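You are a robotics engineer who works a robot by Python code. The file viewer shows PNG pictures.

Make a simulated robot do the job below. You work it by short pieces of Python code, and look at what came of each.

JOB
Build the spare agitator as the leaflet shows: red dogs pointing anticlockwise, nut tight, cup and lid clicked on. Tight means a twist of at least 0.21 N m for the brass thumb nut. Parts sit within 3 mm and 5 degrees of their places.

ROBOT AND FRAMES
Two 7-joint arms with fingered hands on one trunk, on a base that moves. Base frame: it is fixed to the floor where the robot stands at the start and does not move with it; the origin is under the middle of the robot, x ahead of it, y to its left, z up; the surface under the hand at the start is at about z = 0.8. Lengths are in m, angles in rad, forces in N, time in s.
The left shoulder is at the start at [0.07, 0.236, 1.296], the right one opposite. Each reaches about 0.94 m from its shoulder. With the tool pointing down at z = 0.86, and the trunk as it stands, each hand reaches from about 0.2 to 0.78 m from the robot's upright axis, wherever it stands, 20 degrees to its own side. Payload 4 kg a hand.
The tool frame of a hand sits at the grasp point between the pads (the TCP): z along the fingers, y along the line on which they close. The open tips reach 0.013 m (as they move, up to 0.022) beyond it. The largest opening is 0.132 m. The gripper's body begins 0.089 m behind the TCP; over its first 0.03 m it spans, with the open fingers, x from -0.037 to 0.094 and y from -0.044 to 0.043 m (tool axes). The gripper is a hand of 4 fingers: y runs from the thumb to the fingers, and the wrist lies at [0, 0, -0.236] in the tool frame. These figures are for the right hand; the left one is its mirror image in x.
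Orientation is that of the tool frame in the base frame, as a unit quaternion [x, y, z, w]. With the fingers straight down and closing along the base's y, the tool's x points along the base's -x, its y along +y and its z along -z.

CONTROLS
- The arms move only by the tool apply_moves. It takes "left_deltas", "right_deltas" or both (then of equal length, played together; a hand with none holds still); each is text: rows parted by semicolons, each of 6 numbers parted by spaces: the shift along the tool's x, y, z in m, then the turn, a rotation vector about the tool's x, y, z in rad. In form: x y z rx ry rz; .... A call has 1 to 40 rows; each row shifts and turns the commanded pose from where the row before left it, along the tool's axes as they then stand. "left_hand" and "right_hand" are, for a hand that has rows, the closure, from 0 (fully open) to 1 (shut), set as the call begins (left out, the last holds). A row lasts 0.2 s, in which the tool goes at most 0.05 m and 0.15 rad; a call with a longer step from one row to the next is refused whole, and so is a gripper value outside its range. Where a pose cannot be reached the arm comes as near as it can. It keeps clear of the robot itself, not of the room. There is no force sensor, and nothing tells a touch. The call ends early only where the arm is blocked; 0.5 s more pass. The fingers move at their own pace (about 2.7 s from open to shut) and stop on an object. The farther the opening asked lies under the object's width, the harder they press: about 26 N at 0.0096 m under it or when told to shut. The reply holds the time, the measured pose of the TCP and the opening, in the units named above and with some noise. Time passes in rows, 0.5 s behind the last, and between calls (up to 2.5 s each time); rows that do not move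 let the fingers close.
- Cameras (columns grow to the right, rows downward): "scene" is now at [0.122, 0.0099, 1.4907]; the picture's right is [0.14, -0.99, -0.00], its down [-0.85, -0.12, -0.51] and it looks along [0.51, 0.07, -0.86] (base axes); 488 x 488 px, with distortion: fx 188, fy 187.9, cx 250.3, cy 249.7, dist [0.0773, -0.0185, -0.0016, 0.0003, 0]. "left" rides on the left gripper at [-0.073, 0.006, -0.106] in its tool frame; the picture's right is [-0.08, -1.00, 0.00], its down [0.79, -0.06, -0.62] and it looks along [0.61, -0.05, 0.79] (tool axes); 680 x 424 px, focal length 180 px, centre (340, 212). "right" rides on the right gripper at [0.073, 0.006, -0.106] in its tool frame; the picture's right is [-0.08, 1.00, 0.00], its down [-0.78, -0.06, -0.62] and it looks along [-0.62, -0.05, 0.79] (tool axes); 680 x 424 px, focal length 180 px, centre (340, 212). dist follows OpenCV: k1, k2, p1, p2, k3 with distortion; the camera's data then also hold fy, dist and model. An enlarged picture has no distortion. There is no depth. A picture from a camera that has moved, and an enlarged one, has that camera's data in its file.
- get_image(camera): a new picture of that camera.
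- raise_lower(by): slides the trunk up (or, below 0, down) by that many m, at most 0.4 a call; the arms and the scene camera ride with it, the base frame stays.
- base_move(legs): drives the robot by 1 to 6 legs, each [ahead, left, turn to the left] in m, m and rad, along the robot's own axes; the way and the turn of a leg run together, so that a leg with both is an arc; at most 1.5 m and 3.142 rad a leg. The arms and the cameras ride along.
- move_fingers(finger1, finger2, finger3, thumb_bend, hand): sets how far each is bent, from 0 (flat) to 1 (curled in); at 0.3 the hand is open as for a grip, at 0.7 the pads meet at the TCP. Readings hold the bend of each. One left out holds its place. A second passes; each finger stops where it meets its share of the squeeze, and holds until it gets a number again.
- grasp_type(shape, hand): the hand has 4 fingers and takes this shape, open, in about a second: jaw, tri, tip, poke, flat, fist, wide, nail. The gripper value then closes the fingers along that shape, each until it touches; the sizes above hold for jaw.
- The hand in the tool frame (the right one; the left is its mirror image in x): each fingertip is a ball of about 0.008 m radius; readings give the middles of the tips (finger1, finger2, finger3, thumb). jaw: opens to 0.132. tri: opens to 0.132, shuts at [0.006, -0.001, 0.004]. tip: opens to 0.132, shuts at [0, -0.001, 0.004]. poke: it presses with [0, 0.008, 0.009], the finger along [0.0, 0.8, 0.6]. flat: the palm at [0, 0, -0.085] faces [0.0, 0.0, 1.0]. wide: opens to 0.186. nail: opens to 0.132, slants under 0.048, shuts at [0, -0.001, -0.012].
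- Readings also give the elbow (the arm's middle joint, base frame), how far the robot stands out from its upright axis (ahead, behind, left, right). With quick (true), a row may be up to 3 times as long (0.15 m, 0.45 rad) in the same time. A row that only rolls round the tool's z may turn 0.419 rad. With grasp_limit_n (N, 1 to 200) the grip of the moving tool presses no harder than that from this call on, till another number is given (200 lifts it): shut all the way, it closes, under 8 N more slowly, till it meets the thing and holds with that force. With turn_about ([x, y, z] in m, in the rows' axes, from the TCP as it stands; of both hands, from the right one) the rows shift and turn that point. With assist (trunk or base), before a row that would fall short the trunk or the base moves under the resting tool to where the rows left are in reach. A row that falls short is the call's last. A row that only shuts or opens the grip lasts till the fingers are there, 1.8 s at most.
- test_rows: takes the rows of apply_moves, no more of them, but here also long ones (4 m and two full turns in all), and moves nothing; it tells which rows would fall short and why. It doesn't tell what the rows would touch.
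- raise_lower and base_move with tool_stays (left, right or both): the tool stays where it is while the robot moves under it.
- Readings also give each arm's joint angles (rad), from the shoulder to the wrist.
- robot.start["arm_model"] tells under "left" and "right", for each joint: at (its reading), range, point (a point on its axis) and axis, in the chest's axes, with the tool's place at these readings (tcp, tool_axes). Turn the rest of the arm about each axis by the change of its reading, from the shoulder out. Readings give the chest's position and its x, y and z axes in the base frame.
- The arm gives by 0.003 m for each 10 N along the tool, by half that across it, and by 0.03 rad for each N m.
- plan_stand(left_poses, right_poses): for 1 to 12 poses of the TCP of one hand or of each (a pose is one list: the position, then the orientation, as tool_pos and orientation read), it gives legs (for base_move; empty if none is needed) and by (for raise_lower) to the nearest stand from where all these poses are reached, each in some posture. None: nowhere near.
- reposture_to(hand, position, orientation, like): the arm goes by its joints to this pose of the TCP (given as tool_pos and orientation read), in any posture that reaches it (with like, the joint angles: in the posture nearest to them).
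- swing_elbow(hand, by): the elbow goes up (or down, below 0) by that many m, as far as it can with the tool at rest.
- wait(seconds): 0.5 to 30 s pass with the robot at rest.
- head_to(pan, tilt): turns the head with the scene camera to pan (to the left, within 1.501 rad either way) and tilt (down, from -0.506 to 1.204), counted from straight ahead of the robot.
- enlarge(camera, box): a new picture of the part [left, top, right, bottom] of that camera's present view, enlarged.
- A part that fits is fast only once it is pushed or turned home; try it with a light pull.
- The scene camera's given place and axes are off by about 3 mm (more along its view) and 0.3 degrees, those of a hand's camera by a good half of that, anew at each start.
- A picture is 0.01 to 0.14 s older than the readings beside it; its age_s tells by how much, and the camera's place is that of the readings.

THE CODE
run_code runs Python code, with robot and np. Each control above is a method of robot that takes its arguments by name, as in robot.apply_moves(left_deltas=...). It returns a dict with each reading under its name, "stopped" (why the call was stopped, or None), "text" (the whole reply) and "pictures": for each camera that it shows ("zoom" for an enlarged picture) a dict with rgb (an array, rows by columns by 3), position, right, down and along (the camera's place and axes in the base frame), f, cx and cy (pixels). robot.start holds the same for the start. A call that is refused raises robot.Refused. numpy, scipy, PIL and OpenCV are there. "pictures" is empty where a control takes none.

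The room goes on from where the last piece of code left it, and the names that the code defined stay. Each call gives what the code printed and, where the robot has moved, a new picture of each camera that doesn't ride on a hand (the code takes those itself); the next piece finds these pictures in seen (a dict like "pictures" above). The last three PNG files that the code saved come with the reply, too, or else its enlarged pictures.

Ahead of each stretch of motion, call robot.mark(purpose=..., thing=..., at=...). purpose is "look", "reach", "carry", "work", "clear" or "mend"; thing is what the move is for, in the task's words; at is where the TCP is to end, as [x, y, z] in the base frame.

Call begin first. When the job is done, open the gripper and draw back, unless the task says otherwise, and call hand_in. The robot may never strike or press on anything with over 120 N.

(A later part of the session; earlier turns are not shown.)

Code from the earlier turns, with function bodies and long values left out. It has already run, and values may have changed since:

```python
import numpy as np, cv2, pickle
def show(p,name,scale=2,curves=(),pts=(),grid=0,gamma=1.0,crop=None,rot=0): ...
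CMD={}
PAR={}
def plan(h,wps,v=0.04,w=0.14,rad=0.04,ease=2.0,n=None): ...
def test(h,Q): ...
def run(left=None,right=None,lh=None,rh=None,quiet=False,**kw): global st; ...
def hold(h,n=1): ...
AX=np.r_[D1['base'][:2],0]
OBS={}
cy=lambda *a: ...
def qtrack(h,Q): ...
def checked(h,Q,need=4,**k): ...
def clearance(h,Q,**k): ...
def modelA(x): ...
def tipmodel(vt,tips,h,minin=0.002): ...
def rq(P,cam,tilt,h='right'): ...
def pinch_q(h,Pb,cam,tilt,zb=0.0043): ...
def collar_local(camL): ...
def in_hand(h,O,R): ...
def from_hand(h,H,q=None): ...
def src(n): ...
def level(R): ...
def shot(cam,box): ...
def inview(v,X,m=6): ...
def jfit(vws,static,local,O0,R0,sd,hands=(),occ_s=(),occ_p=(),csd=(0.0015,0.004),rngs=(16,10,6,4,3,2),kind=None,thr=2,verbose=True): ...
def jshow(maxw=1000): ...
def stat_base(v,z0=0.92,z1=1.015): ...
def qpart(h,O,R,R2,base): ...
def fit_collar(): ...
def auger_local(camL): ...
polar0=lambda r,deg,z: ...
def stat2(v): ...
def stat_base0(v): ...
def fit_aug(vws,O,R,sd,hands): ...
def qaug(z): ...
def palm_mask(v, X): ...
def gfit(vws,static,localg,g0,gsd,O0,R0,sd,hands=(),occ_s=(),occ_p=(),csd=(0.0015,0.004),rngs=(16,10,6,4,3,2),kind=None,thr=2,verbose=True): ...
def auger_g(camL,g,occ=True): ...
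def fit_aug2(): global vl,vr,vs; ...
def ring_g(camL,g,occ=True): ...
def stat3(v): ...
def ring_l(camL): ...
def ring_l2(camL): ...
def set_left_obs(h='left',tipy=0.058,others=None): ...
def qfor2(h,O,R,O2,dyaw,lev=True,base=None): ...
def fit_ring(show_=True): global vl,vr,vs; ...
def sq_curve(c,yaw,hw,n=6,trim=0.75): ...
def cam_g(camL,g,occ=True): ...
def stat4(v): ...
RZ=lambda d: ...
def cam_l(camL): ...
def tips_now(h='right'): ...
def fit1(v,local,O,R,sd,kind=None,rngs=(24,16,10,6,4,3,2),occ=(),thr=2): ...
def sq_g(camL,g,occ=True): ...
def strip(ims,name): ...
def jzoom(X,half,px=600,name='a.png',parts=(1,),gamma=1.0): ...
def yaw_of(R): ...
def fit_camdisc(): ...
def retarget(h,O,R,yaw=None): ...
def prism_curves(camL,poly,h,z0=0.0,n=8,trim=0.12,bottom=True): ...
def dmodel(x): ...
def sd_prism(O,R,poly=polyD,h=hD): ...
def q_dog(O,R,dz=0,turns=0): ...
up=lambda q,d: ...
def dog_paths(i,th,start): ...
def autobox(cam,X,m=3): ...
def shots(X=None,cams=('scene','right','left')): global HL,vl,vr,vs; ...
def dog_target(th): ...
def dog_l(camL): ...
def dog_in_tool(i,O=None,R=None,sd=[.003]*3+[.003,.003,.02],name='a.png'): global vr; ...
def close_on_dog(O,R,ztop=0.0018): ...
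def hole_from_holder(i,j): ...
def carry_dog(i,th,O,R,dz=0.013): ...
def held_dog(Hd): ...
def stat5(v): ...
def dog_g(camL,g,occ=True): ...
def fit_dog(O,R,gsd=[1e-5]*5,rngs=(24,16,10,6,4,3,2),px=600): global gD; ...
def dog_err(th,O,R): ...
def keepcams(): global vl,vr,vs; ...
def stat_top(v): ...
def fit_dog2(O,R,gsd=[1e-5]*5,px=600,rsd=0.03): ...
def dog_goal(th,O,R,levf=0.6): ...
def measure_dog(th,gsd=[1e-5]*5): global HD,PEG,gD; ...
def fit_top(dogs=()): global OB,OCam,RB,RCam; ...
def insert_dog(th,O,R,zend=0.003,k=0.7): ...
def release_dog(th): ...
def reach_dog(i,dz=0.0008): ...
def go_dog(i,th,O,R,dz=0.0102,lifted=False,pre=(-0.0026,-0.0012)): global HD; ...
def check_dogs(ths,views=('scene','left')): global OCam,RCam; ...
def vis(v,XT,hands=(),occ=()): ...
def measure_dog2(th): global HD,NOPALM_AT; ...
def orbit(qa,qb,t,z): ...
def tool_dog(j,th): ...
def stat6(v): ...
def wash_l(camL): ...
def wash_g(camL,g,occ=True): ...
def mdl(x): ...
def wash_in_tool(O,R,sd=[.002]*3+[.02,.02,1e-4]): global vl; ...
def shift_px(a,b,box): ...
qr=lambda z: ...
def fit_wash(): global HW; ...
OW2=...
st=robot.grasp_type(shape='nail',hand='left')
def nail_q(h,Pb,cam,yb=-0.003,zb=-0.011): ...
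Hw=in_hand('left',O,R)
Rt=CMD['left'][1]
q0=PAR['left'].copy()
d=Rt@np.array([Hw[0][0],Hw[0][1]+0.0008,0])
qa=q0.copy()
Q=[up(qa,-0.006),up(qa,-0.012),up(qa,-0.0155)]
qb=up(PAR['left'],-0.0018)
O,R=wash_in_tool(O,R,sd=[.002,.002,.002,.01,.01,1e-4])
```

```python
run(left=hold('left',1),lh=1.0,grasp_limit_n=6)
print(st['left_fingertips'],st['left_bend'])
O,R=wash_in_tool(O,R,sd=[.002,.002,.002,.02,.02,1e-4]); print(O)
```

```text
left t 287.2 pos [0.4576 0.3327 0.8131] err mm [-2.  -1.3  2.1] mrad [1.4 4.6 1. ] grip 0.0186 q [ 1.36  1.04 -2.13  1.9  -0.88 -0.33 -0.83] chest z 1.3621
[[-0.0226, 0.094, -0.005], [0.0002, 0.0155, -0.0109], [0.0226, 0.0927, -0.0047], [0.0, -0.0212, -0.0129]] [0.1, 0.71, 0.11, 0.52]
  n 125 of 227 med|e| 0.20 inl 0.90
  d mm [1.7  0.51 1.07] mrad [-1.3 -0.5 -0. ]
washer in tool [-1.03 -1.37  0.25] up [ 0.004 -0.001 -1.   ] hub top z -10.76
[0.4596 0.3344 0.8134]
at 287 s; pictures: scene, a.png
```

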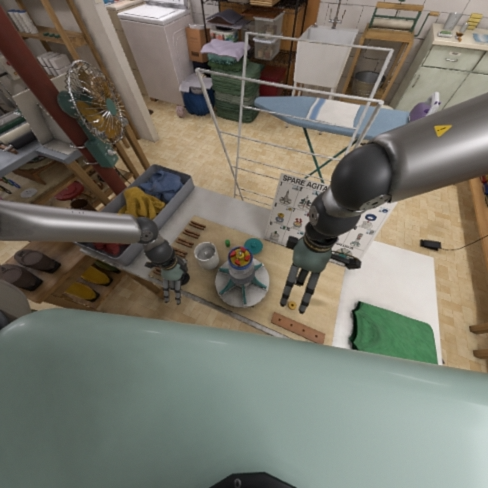

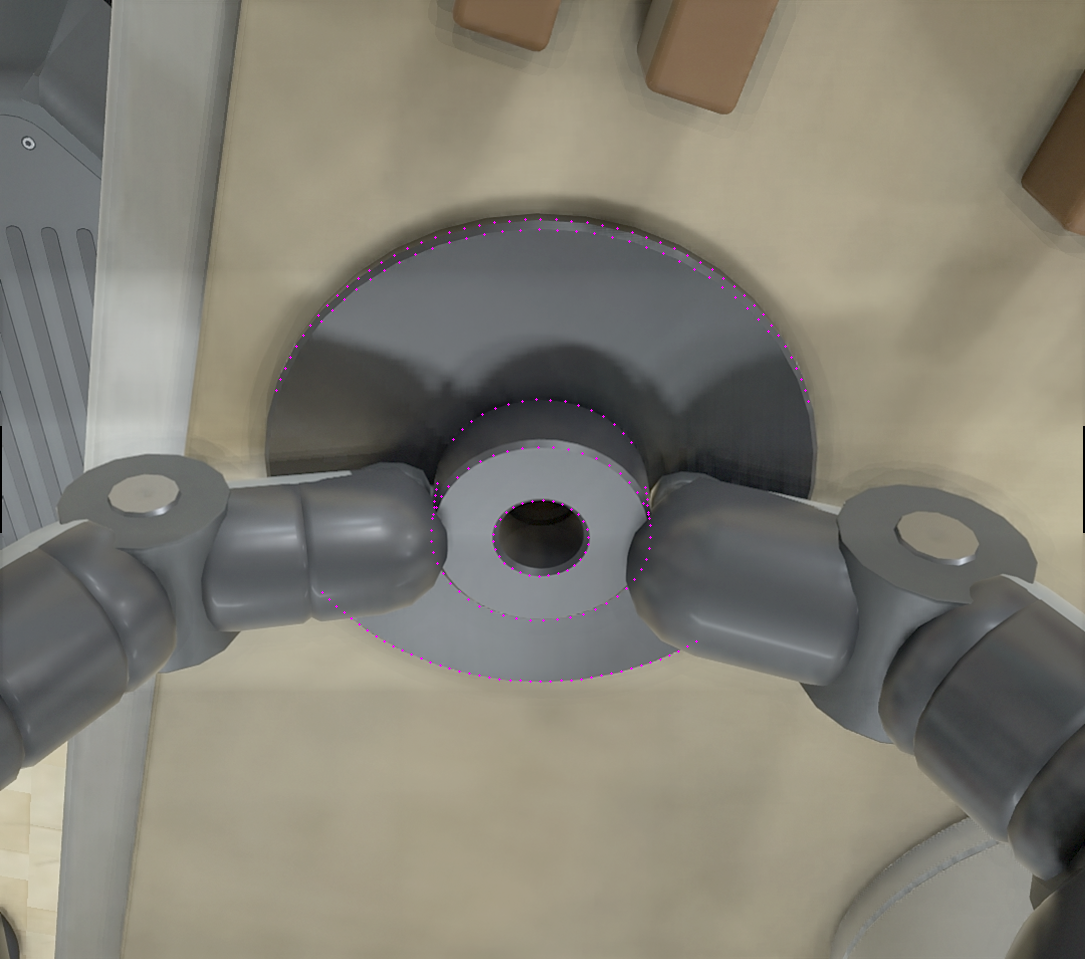

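```python
HW=in_hand('left',O,R)
q0=PAR['left'].copy()
run(left=[up(q0,z) for z in (0.004,0.012,0.020,0.028)])
print(st['left_fingertips'],st['left_bend'])
O,R=from_hand('left',HW)
O,R=wash_in_tool(O,R,sd=[.002,.002,.002,.05,.05,1e-4]); print(O)
```

```text
left t 288.4 pos [0.4568 0.3324 0.8403] err mm [-2.8 -1.6  1.3] mrad [-1.4  4.6  1. ] grip 0.0184 q [ 1.41  1.08 -2.1   1.97 -0.96 -0.32 -0.79] chest z 1.3621
[[-0.0232, 0.079, 0.0026], [0.0002, 0.0155, -0.0109], [0.0231, 0.0779, 0.0042], [-0.0002, -0.0214, -0.0118]] [0.26, 0.71, 0.26, 0.52]
  n 122 of 229 med|e| 0.19 inl 0.91
  d mm [-0.37  0.01 -0.59] mrad [-2.  16.3 -0. ]
washer in tool [-1.03 -1.    0.84] up [ 0.002 -0.017 -1.   ] hub top z -10.17
[0.4592 0.3344 0.8409]
at 288 s; pictures: scene, a.png
```

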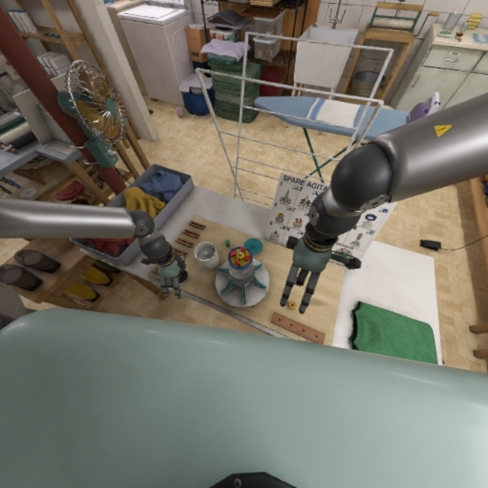

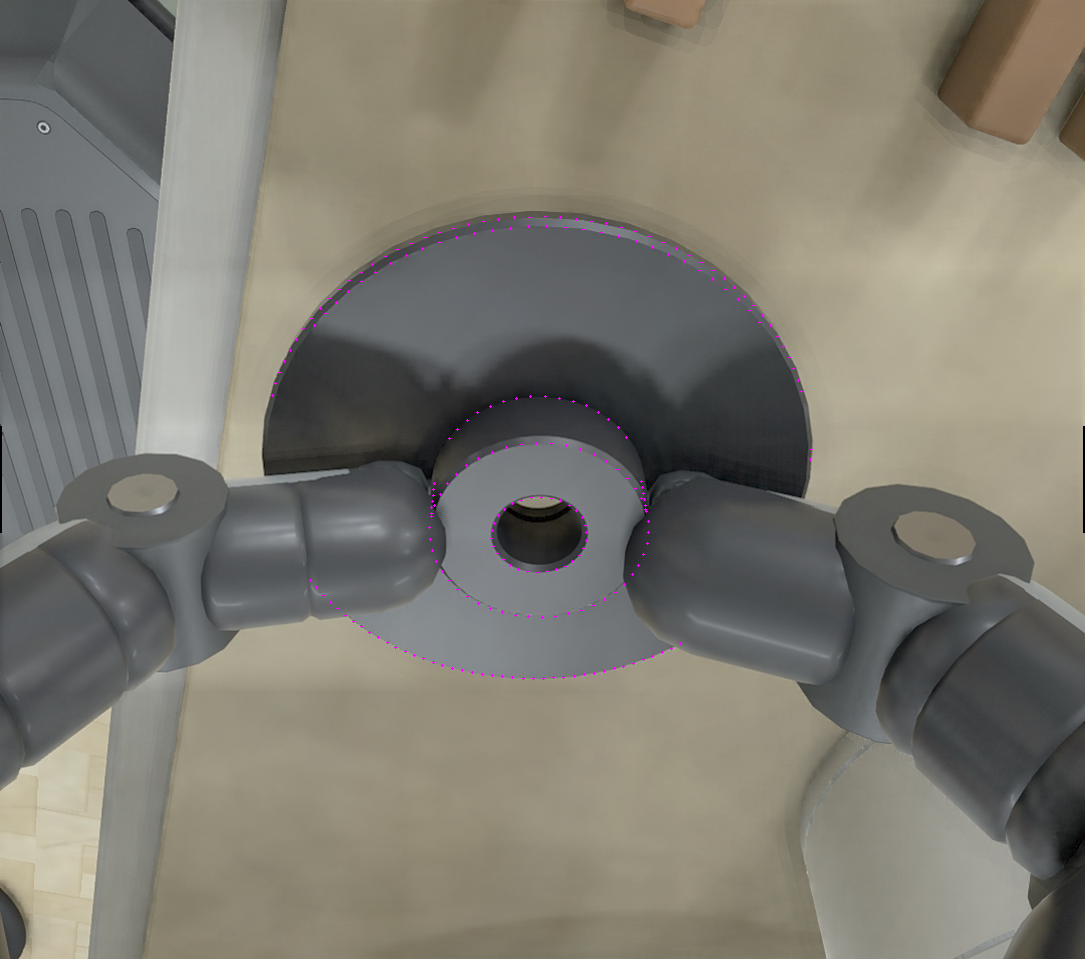

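```python
HW=in_hand('left',O,R)
qT=qfor2('left',O,R,[AX[0],AX[1],1.0672+0.005],46-88)
print(qT)
q0=PAR['left'].copy()
qm=q0.copy(); qm[:4]=[0.466,0.305,0.925,80]
Q=plan('left',[qm],v=0.018,ease=3)
print(len(Q),np.array(Q)[:,2].round(4))
Qs=[up(q,0.008) for q in Q]; print(clearance('left',Qs,tipy=0.018,others=0.078,skip=('black','blackhub')))
robot.mark(purpose='carry',thing='black washer',at=[float(AX[0]),float(AX[1]),1.044])
run(left=Q)
print(st['left_fingertips'],st['left_bend'])
O,R=from_hand('left',HW)
O,R=wash_in_tool(O,R,sd=[.002,.002,.002,.05,.05,1e-4]); print(O)
```

```text
[ 0.48    0.0818  1.0703 46.      0.     -0.0174 -0.0158  0.    ]
9 [0.8414 0.8486 0.8605 0.8748 0.8892 0.9035 0.9154 0.9226 0.925 ]
  clear: [(np.float64(25.9), 'board', 'row0', '[0, -19, 4]'), (np.float64(37.4), 'cup', 'row2', '[0, -48, -47]'), (np.float64(125.3), 'disc', 'row3', '[0, -19, 4]'), (np.float64(128.8), 'vane75', 'row5', '[0, -19, 4]')]
25.9
left t 290.8 pos [0.4644 0.3033 0.926 ] err mm [-1.6 -1.7  1. ] mrad [-3.1  3.4  6. ] grip 0.0184 q [ 1.61  1.08 -2.06  2.15 -1.18 -0.23 -0.72] chest z 1.3606
[[-0.0232, 0.079, 0.0026], [0.0002, 0.0155, -0.0109], [0.0231, 0.0779, 0.0042], [-0.0002, -0.0214, -0.0118]] [0.26, 0.71, 0.26, 0.52]
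  n 88 of 229 med|e| 0.20 inl 0.95
  d mm [ 0.02  0.26 -0.25] mrad [-18.3   7.2   0. ]
washer in tool [-1.29 -0.98  1.09] up [-0.018 -0.021 -1.   ] hub top z -9.92
[0.4658 0.3055 0.9266]
at 291 s; pictures: scene, a.png
```

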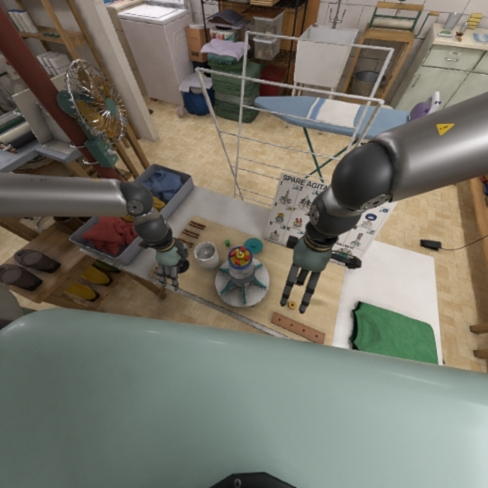

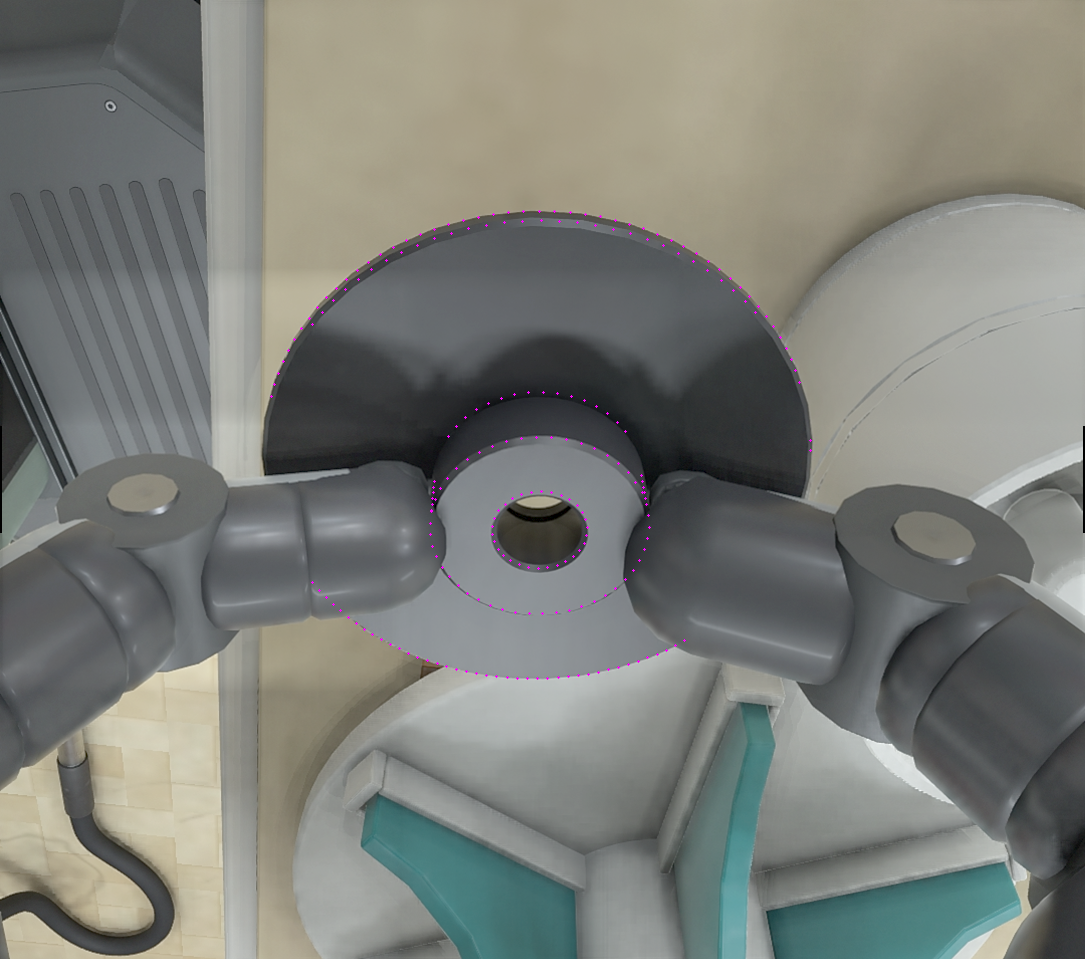

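```python
qa=qT.copy(); qa[:4]=[0.473,0.205,1.075,62]
qb=qT.copy(); qb[:4]=[0.479,0.105,1.092,48]
Q=plan('left',[qa,qb,up(qT,0.004),qT],v=0.022,ease=3,rad=0.03)
print(len(Q)); print(np.array(Q)[:,:4].round(4))
ang=np.linspace(0,2*np.pi,16,endpoint=False)
held=(np.c_[0.029*np.cos(ang),0.029*np.sin(ang),np.zeros(16)],np.full(16,0.002))
try: print(clearance('left',Q,tipy=0.018,others=0.078,skip=('black','blackhub'),held=held,top=6))
except Exception as e: print('ERR',e)
print(test('left',Q))
```

```text
18
[[ 0.4661  0.3031  0.9279 79.6576]
 [ 0.4665  0.2974  0.9364 78.6305]
 [ 0.4672  0.2879  0.9507 76.9186]
 [ 0.468   0.2765  0.9678 74.8644]
 [ 0.4688  0.2651  0.9849 72.8101]
 [ 0.4696  0.2536  1.002  70.7558]
 [ 0.4704  0.2422  1.0192 68.7016]
 [ 0.4712  0.2308  1.0363 66.6473]
 [ 0.472   0.2193  1.0533 64.5805]
 [ 0.473   0.2049  1.0678 62.1956]
 [ 0.4741  0.1867  1.0772 59.4596]
 [ 0.4753  0.1666  1.0815 56.6227]
 [ 0.4765  0.1463  1.085  53.7859]
 [ 0.4777  0.126   1.0882 50.959 ]
 [ 0.4789  0.1055  1.088  48.3015]
 [ 0.4797  0.0903  1.0807 46.7303]
 [ 0.48    0.083   1.0735 46.0991]
 [ 0.48    0.0818  1.0703 46.    ]]
ERR setting an array element with a sequence. The requested array has an inhomogeneous shape after 2 dimensions. The detected shape was (2, 16) + inhomogeneous part.
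every row is in reach
left fingertips at the last pose, as now bent (base frame): [[0.437, 0.151, 1.067], [0.466, 0.091, 1.082], [0.406, 0.118, 1.066], [0.493, 0.066, 1.084]]
at 291 s; pictures: scene
```

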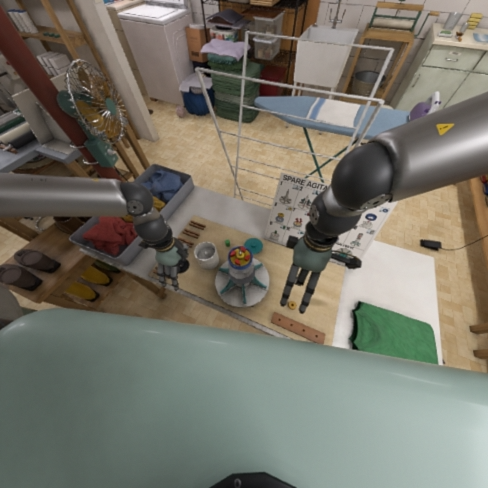

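```python
held=np.c_[0.029*np.cos(ang),0.029*np.sin(ang),np.zeros(16)]
try:
    c=clearance('left',Q,tipy=0.018,others=0.078,skip=('black','blackhub'),held=held,top=6)
except Exception as e:
    print('ERR',e); c=clearance('left',Q,tipy=0.018,others=0.078,skip=('black','blackhub'),top=6)
print(c)
c2=clearance('left',[up(q,0.008) for q in Q],tipy=0.018,others=0.078,skip=('black','blackhub'),top=6)
assert c2>8
run(left=Q)
print(st['left_fingertips'])
for k in ('black','blackhub'): OBS.pop(k,None)
O2,R2=fit_wash()
```

```text
clear: [(np.float64(4.9), 'stud', 'row15.5', '[0, -19, 4]'), (np.float64(17.1), 'pdog3', 'row17', '[0, 18, 5]'), (np.float64(17.8), 'camhub', 'row17', '[0, 18, 5]'), (np.float64(17.8), 'pdog1', 'row17', '[0, -19, 4]'), (np.float64(20.2), 'pdog2', 'row17', '[0, -19, 4]'), (np.float64(22.1), 'pdog0', 'row17', '[0, 18, 5]')]
4.9
  clear: [(np.float64(8.4), 'stud', 'row17', '[0, 18, 5]'), (np.float64(25.1), 'pdog3', 'row17', '[0, 18, 5]'), (np.float64(25.6), 'camhub', 'row17', '[0, 18, 5]'), (np.float64(25.7), 'pdog1', 'row17', '[0, -19, 4]'), (np.float64(27.6), 'pdog2', 'row17', '[0, -19, 4]'), (np.float64(29.0), 'pdog0', 'row17', '[0, 18, 5]')]
left t 295.5 pos [0.4775 0.0804 1.0715] err mm [-2.5 -1.4  1.2] mrad [-2.7 -3.5  2.7] grip 0.0174 q [ 1.98  0.43 -1.95  2.21 -1.18  0.16 -0.59] chest z 1.3617
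[[-0.0228, 0.0773, 0.0039], [-0.0007, 0.0153, -0.0112], [0.0231, 0.0779, 0.0042], [-0.0002, -0.0214, -0.0118]]
  n 1176 of 2488 med|e| 0.18 inl 0.95
  part d mm [ 1.58 -0.81  0.84] mrad [21.3 26.6 -0. ] sd [0.05 0.04 0.05 1.97 2.14 0.1 ]
  cam scene [ 0.2 -1.1 -0.4 -1.6  0.1 -2.6]
  cam right [-1.   0.4 -0.7  2.1 -1.4  5.7]
  cam left [0.6 0.6 0.  0.2 6.6 5.1]
  g mm [ 1.7  31.02 11.01 11.77  5.13] sd [0.01 0.01 0.01 0.01 0.01]
[   1.65   -1.94 1073.06] [ 0.028 -0.017  0.999]
at 296 s; pictures: scene, a.png
```

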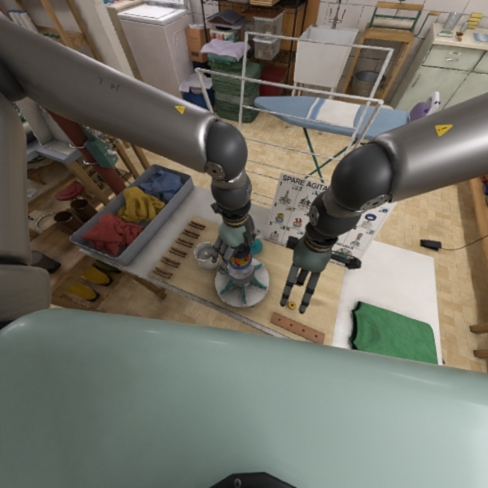

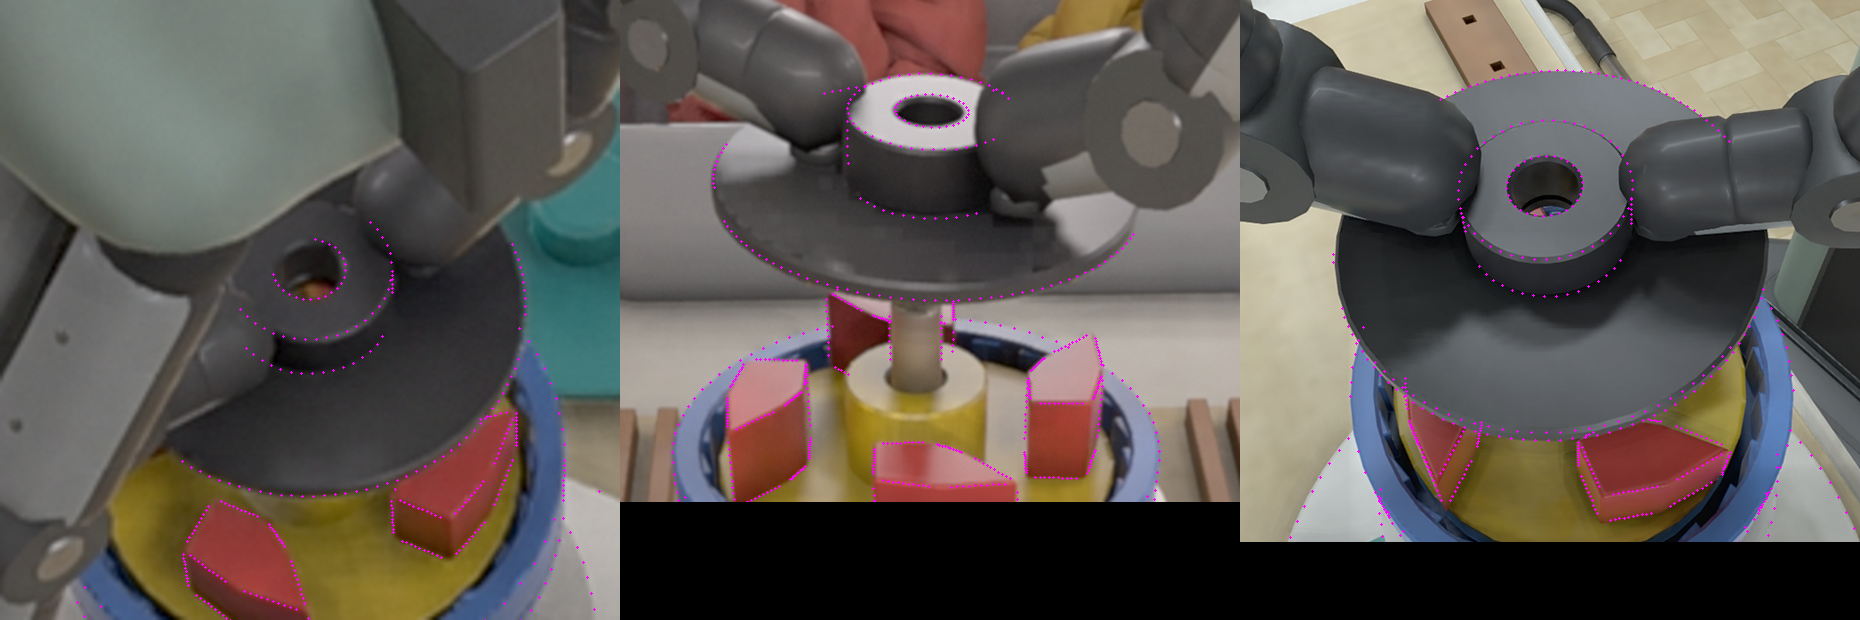

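```python
HW,qc=retarget('left',O2,R2)
run(left=[qc(1.0705),qc(1.069)])
O2,R2=fit_wash()
```

```text
left t 296.3 pos [0.4757 0.0818 1.0659] err mm [-2.8 -1.9 -0.3] mrad [1.7 3.9 2.8] grip 0.0174 q [ 1.97  0.44 -1.95  2.23 -1.17  0.12 -0.58] chest z 1.3617
  n 1124 of 2418 med|e| 0.17 inl 0.95
  part d mm [-0.46  0.76 -0.76] mrad [ 8.2  5.3 -0. ] sd [0.05 0.05 0.06 2.03 2.12 0.1 ]
  cam scene [-0.2 -1.  -0.3 -1.5 -0.1 -3. ]
  cam right [-1.2  0.6 -0.6  2.  -1.1  4. ]
  cam left [ 0.5 -0.   0.6  0.8  1.  -0.5]
  g mm [ 1.7  31.03 11.01 11.77  5.14] sd [0.01 0.01 0.01 0.01 0.01]
[  -0.38    0.71 1068.27] [ 0.005 -0.008  1.   ]
at 296 s; pictures: scene, a.png
```

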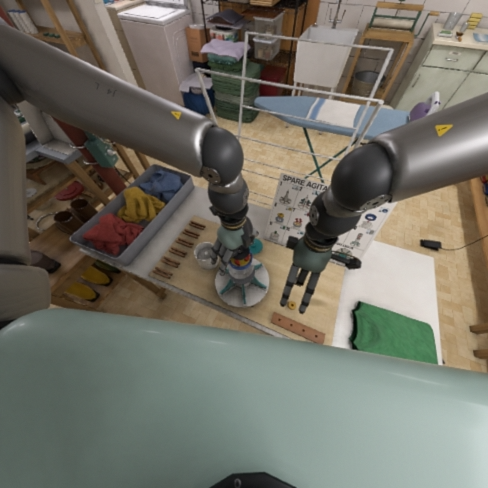

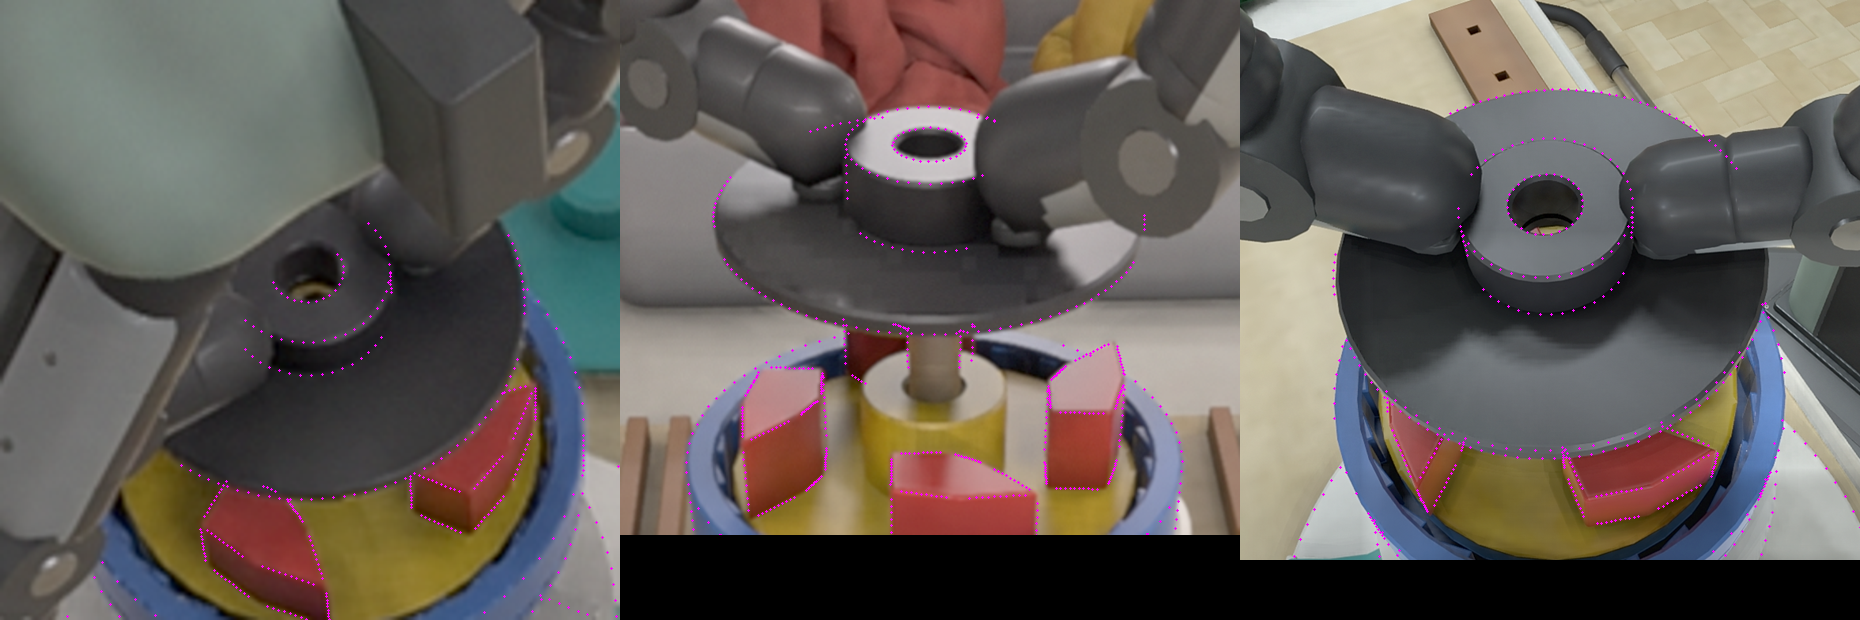

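```python
HW,qc=retarget('left',O2,R2)
run(left=[qc(1.0665,(-0.0001,0.0002)),qc(1.063,(-0.0001,0.0002)),qc(1.059,(-0.0001,0.0002))])
O2,R2=fit_wash()
```

```text
left t 297.2 pos [0.4776 0.0821 1.0578] err mm [-1.2 -1.1  0.9] mrad [6.7 1.4 2.9] grip 0.0174 q [ 1.96  0.44 -1.96  2.23 -1.16  0.08 -0.58] chest z 1.3617
  n 1064 of 2255 med|e| 0.18 inl 0.96
  part d mm [0.68 0.09 0.75] mrad [ 5.  -2.8 -0. ] sd [0.04 0.05 0.05 1.8  2.1  0.1 ]
  cam scene [ 0.3 -1.1 -0.3 -1.5 -0.3 -2.7]
  cam right [-0.9  0.4 -0.7  2.1 -1.7  6.1]
  cam left [ 1.   0.4 -0.2  4.3  1.5 -0.1]
  g mm [ 1.7  31.03 11.01 11.77  5.13] sd [0.01 0.01 0.01 0.01 0.01]
[   0.59    0.26 1059.75] [-0.003 -0.005  1.   ]
at 297 s; pictures: scene, a.png
```

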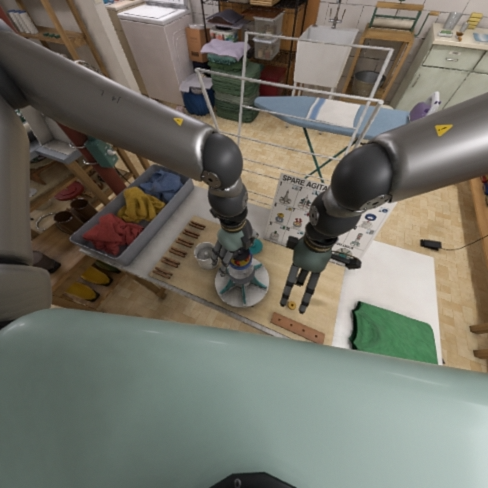

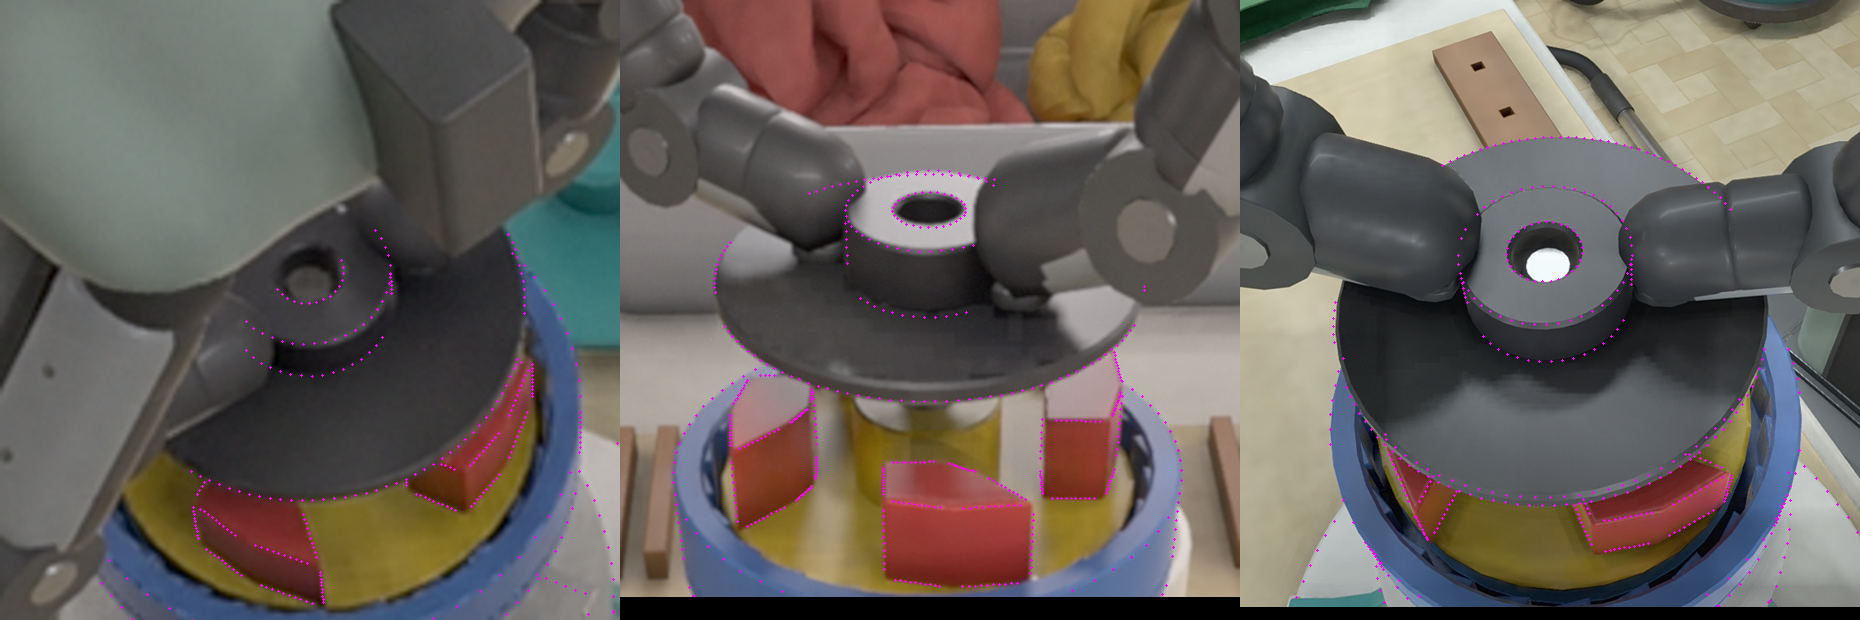

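```python
HW,qc=retarget('left',O2,R2)
run(left=[qc(z,(0.0002,0.0001)) for z in (1.055,1.049,1.045,1.0428)])
O2,R2=fit_wash()
```

```text
left t 298.2 pos [0.4766 0.0815 1.0424] err mm [-1.8 -1.5  2.4] mrad [-0.9 -2.4  3.4] grip 0.0175 q [ 1.92  0.44 -1.98  2.23 -1.14  0.04 -0.6 ] chest z 1.3617
  n 890 of 1977 med|e| 0.18 inl 0.96
  part d mm [-0.3  -0.38  1.38] mrad [ 4.  -2.1 -0. ] sd [0.05 0.04 0.06 1.89 2.4  0.1 ]
  cam scene [ 0.4 -1.3  0.  -1.6 -0.4 -3.1]
  cam right [-1.2  0.6 -0.6  2.4 -1.3  5.5]
  cam left [ 0.6  1.6 -0.8  3.   4.1  3.2]
  g mm [ 1.7  31.03 11.01 11.77  5.13] sd [0.01 0.01 0.01 0.01 0.01]
[  -0.11   -0.29 1044.18] [-0.002 -0.004  1.   ]
at 298 s; pictures: scene, a.png
```

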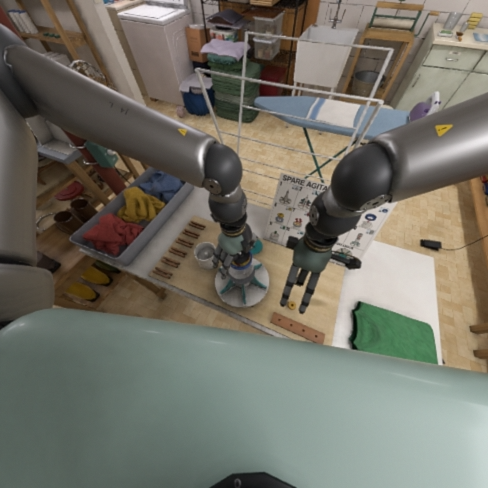

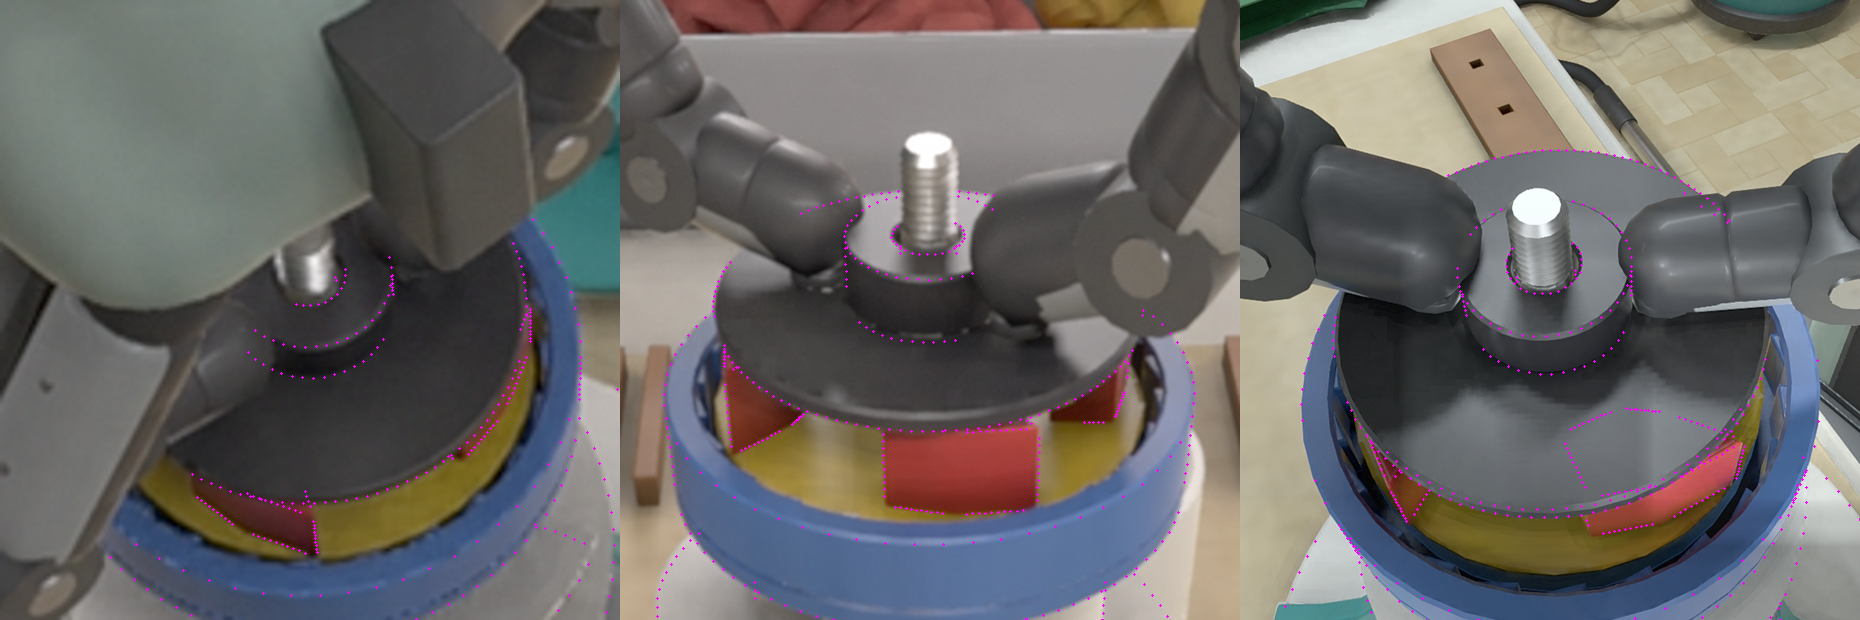

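```python
OBS['washer']=cy(AX[:2],0.031,1.043,1.046); OBS['washhub']=cy(AX[:2],0.012,1.043,1.055)
set_left_obs('left',0.02,0.078)
ON=np.array([0.4092,-0.1222,0.8135])
for cam in (270,290,310,330,350,370,390):
    q=pinch_q('right',[ON[0],ON[1],0.8245],cam,0)
    print(cam,end=' '); 
    clearance('right',[up(q,0.001),q],tipy=0.023,others=0.078,skip=('board','nut'),top=2)
    print(qtrack('right',plan('right',[q]))[-1].round(2))
vr=shot('right',autobox('right',np.array([ON+[a,b,0.007] for a in(-.03,.03) for b in (-.03,.03)]))); show(vr,'a.png',2)
vs=shot('scene',autobox('scene',np.array([ON+[a,b,0.007] for a in(-.03,.03) for b in (-.03,.03)]))); show(vs,'b.png',3)
```

```text
270   clear: [(np.float64(-6.2), 'holder', 'row1', '[-23, 78, 5]'), (np.float64(87.5), 'disc', 'row1', '[0, -36, -24]')]
[ 1.32  0.48 -2.09  2.01 -1.07 -0.47 -0.1   0.  ]
290   clear: [(np.float64(-6.2), 'holder', 'row1', '[-23, 78, 5]'), (np.float64(75.0), 'disc', 'row1', '[0, -44, -40]')]
[ 1.33  0.48 -2.1   2.01 -1.06 -0.46 -0.44  0.  ]
310   clear: [(np.float64(-6.2), 'holder', 'row1', '[-23, 78, 5]'), (np.float64(63.0), 'vane255', 'row1', '[0, -49, -47]')]
[ 1.33  0.47 -2.11  2.01 -1.05 -0.46 -0.79  0.  ]
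330   clear: [(np.float64(-0.5), 'holder', 'row1', '[-23, 78, 5]'), (np.float64(55.4), 'vane255', 'row1', '[0, -49, -47]')]
[ 1.32  0.48 -2.09  2.01 -1.07 -0.47 -1.14  0.  ]
350   clear: [(np.float64(25.6), 'holder', 'row1', '[-23, 78, 5]'), (np.float64(56.0), 'vane255', 'row1', '[0, -49, -47]')]
[ 1.3   0.49 -2.07  2.01 -1.09 -0.47 -1.5   0.  ]
370   clear: [(np.float64(29.8), 'holder', 'row1', '[0, -26, -1]'), (np.float64(63.1), 'disc', 'row1', '[0, -49, -47]')]
[ 1.3   0.49 -2.07  2.01 -1.09 -0.47 -1.85  0.  ]
390   clear: [(np.float64(22.6), 'holder', 'row1', '[0, -26, -1]'), (np.float64(73.9), 'disc', 'row1', '[0, -44, -40]')]
[ 1.31  0.49 -2.07  2.01 -1.08 -0.47 -2.2   0.  ]
at 298 s; pictures: a.png, b.png
```

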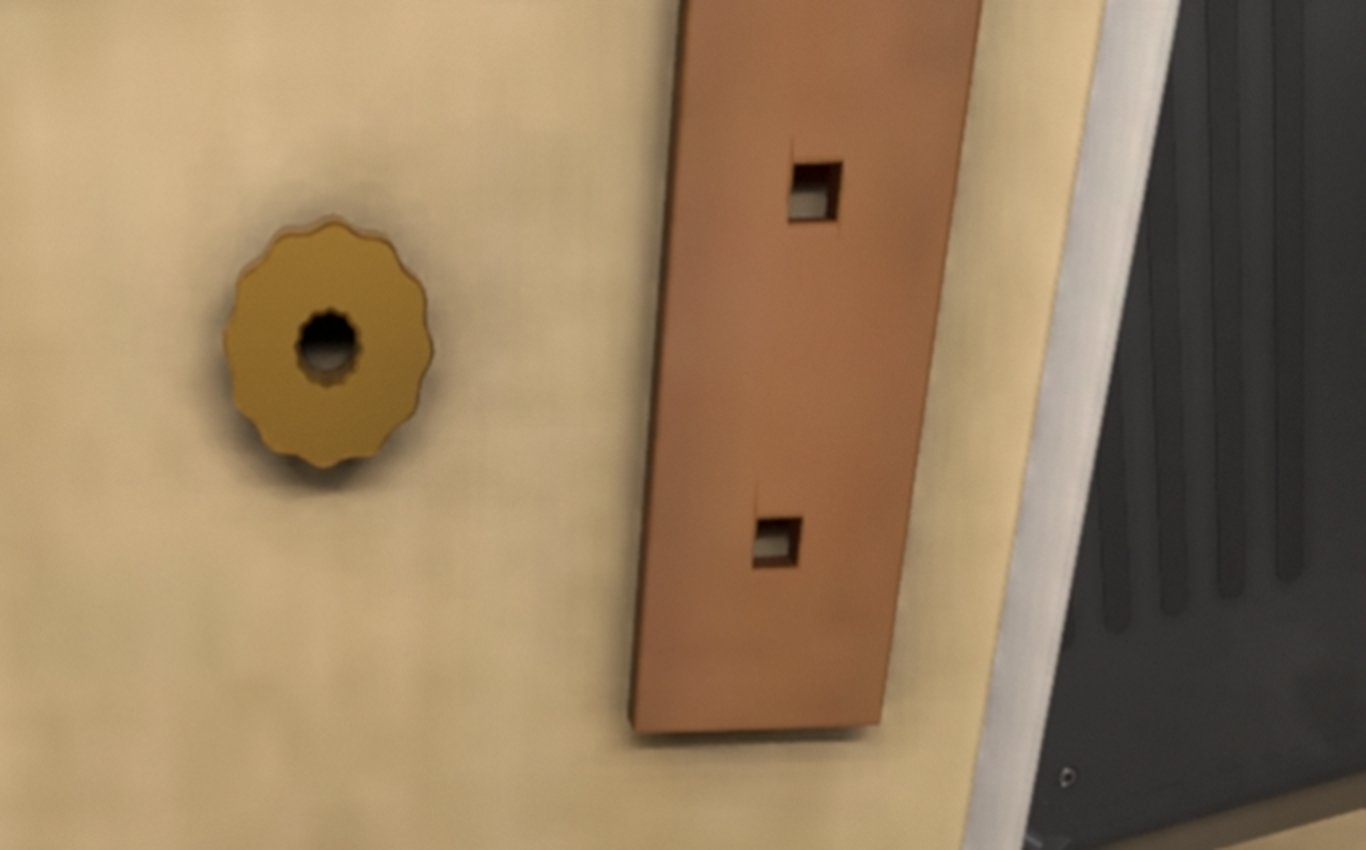

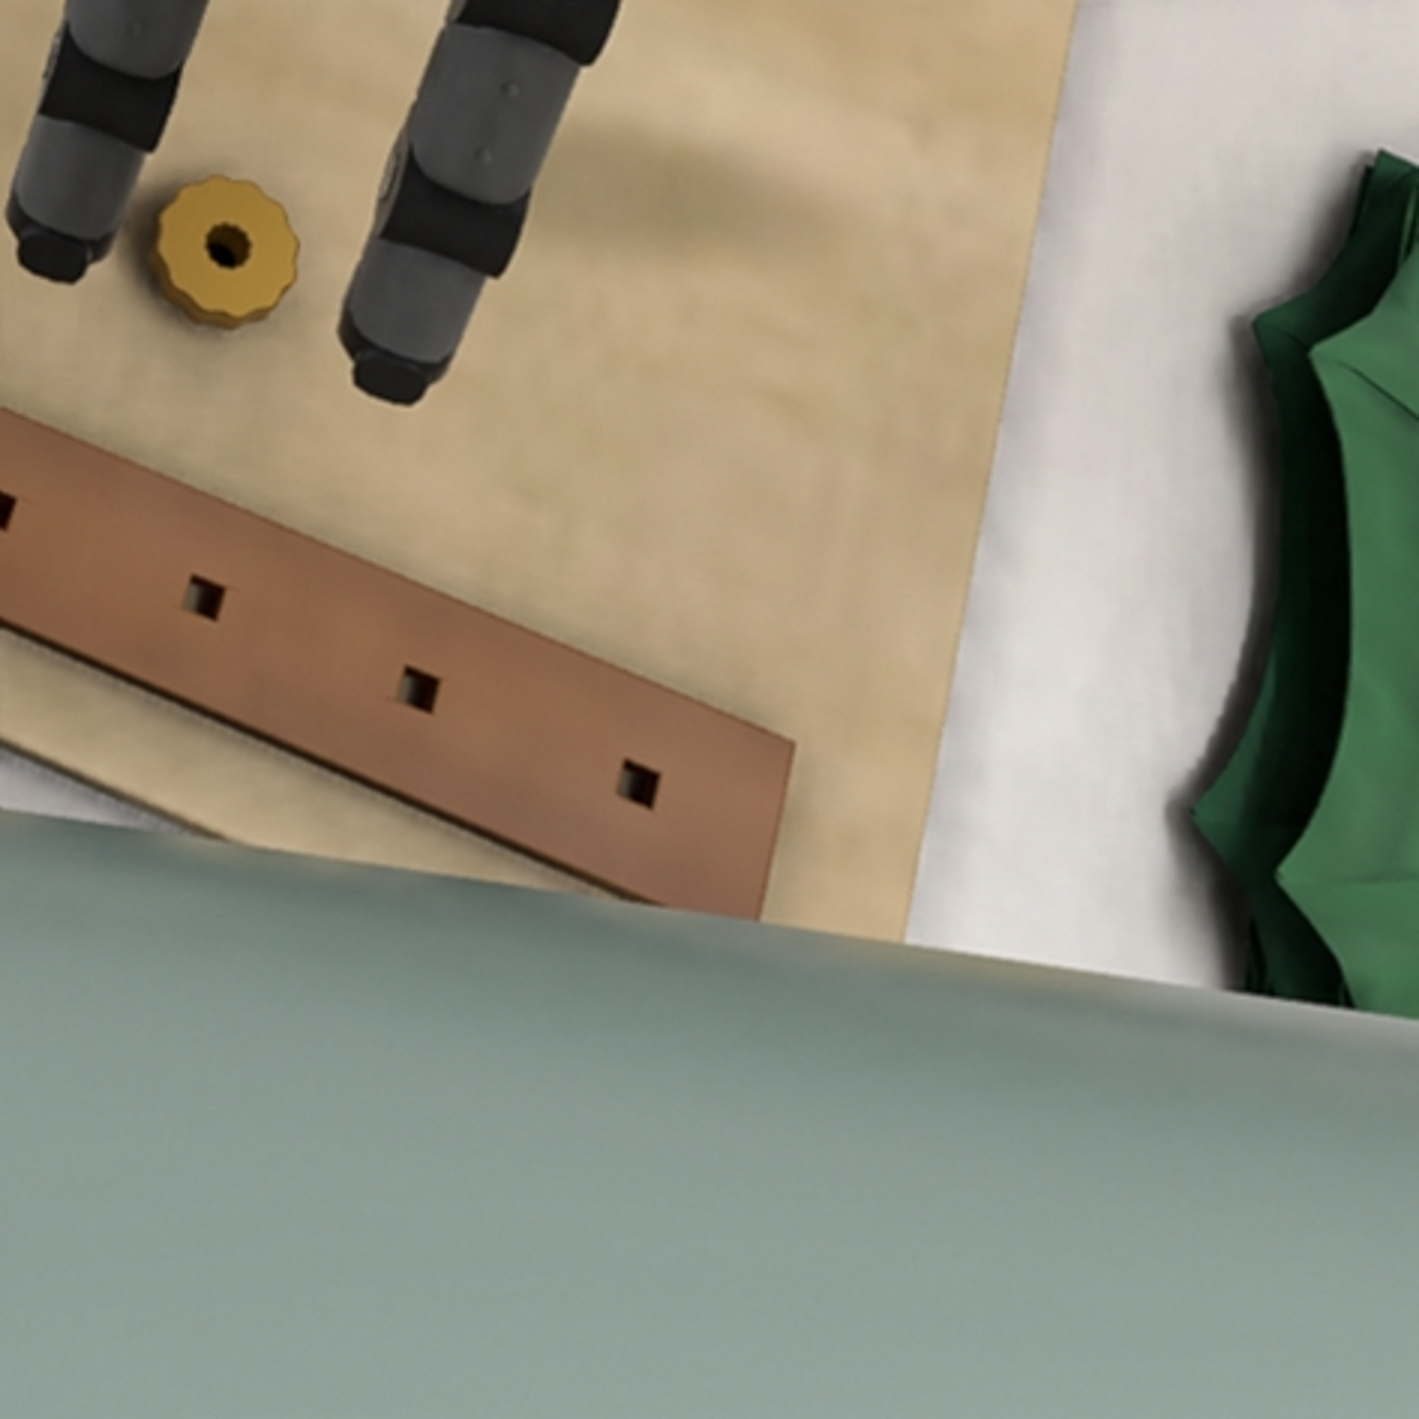

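```python
robot.mark(purpose='clear',thing='black washer',at=[0.5565,0.2452,1.11])
run(left=hold('left',1),lh=0.70)
print(st['left_fingertips'])
q0=PAR['left'].copy()
qL=rq([0.5565,0.2452,1.11],65,0,'left')
QL=plan('left',[up(q0,0.035),np.r_[0.495,0.115,1.10,50,0,qL[5:]],qL],v=0.035,rad=0.03)
qN=pinch_q('right',[ON[0],ON[1],0.8245],360,0)
QR=plan('right',[up(qN,0.09)-np.r_[0,0,0,12,0,0,0,0],up(qN,0.022)],v=0.035,w=0.15)
print(len(QL),len(QR))
OBS.pop('otherhand')
print(clearance('left',[up(q,0.012) for q in QL],tipy=0.03,others=0.10,top=3))
checked('right',QR,need=8,tipy=0.033,others=0.10,top=3)
print(np.array(QR)[:,:4].round(3))
```

```text
left t 300.1 pos [0.4764 0.081  1.0416] err mm [-2.  -2.   1.6] mrad [ 0.9 -1.6  3.4] grip 0.0367 q [ 1.92  0.44 -1.98  2.22 -1.14  0.04 -0.6 ] chest z 1.3617
[[-0.023, 0.1006, -0.0103], [-0.0001, 0.0254, -0.0116], [0.0233, 0.0993, -0.0101], [-0.0004, -0.0297, -0.0116]]
9 15
  clear: [(np.float64(1.7), 'washer', 'row0', '[0, 30, 5]'), (np.float64(6.5), 'pdog3', 'row0', '[0, 30, 5]'), (np.float64(8.4), 'washhub', 'row0', '[0, -31, 4]')]
1.7
  clear: [(np.float64(17.2), 'nut', 'row14', '[0, -34, 4]'), (np.float64(24.6), 'board', 'row14', '[0, -34, 4]'), (np.float64(38.3), 'holder', 'row14', '[0, -34, 4]')]
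[[  0.428  -0.095   1.078 260.009]
 [  0.427  -0.097   1.067 266.036]
 [  0.426  -0.1     1.052 274.071]
 [  0.424  -0.102   1.038 282.107]
 [  0.422  -0.104   1.023 290.143]
 [  0.42   -0.107   1.008 298.179]
 [  0.419  -0.109   0.993 306.214]
 [  0.417  -0.112   0.978 314.25 ]
 [  0.415  -0.114   0.963 322.286]
 [  0.414  -0.116   0.948 330.322]
 [  0.412  -0.119   0.931 338.357]
 [  0.411  -0.121   0.91  346.393]
 [  0.41   -0.122   0.881 354.148]
 [  0.41   -0.122   0.856 358.556]
 [  0.41   -0.122   0.848 360.   ]]
at 300 s; pictures: scene
```

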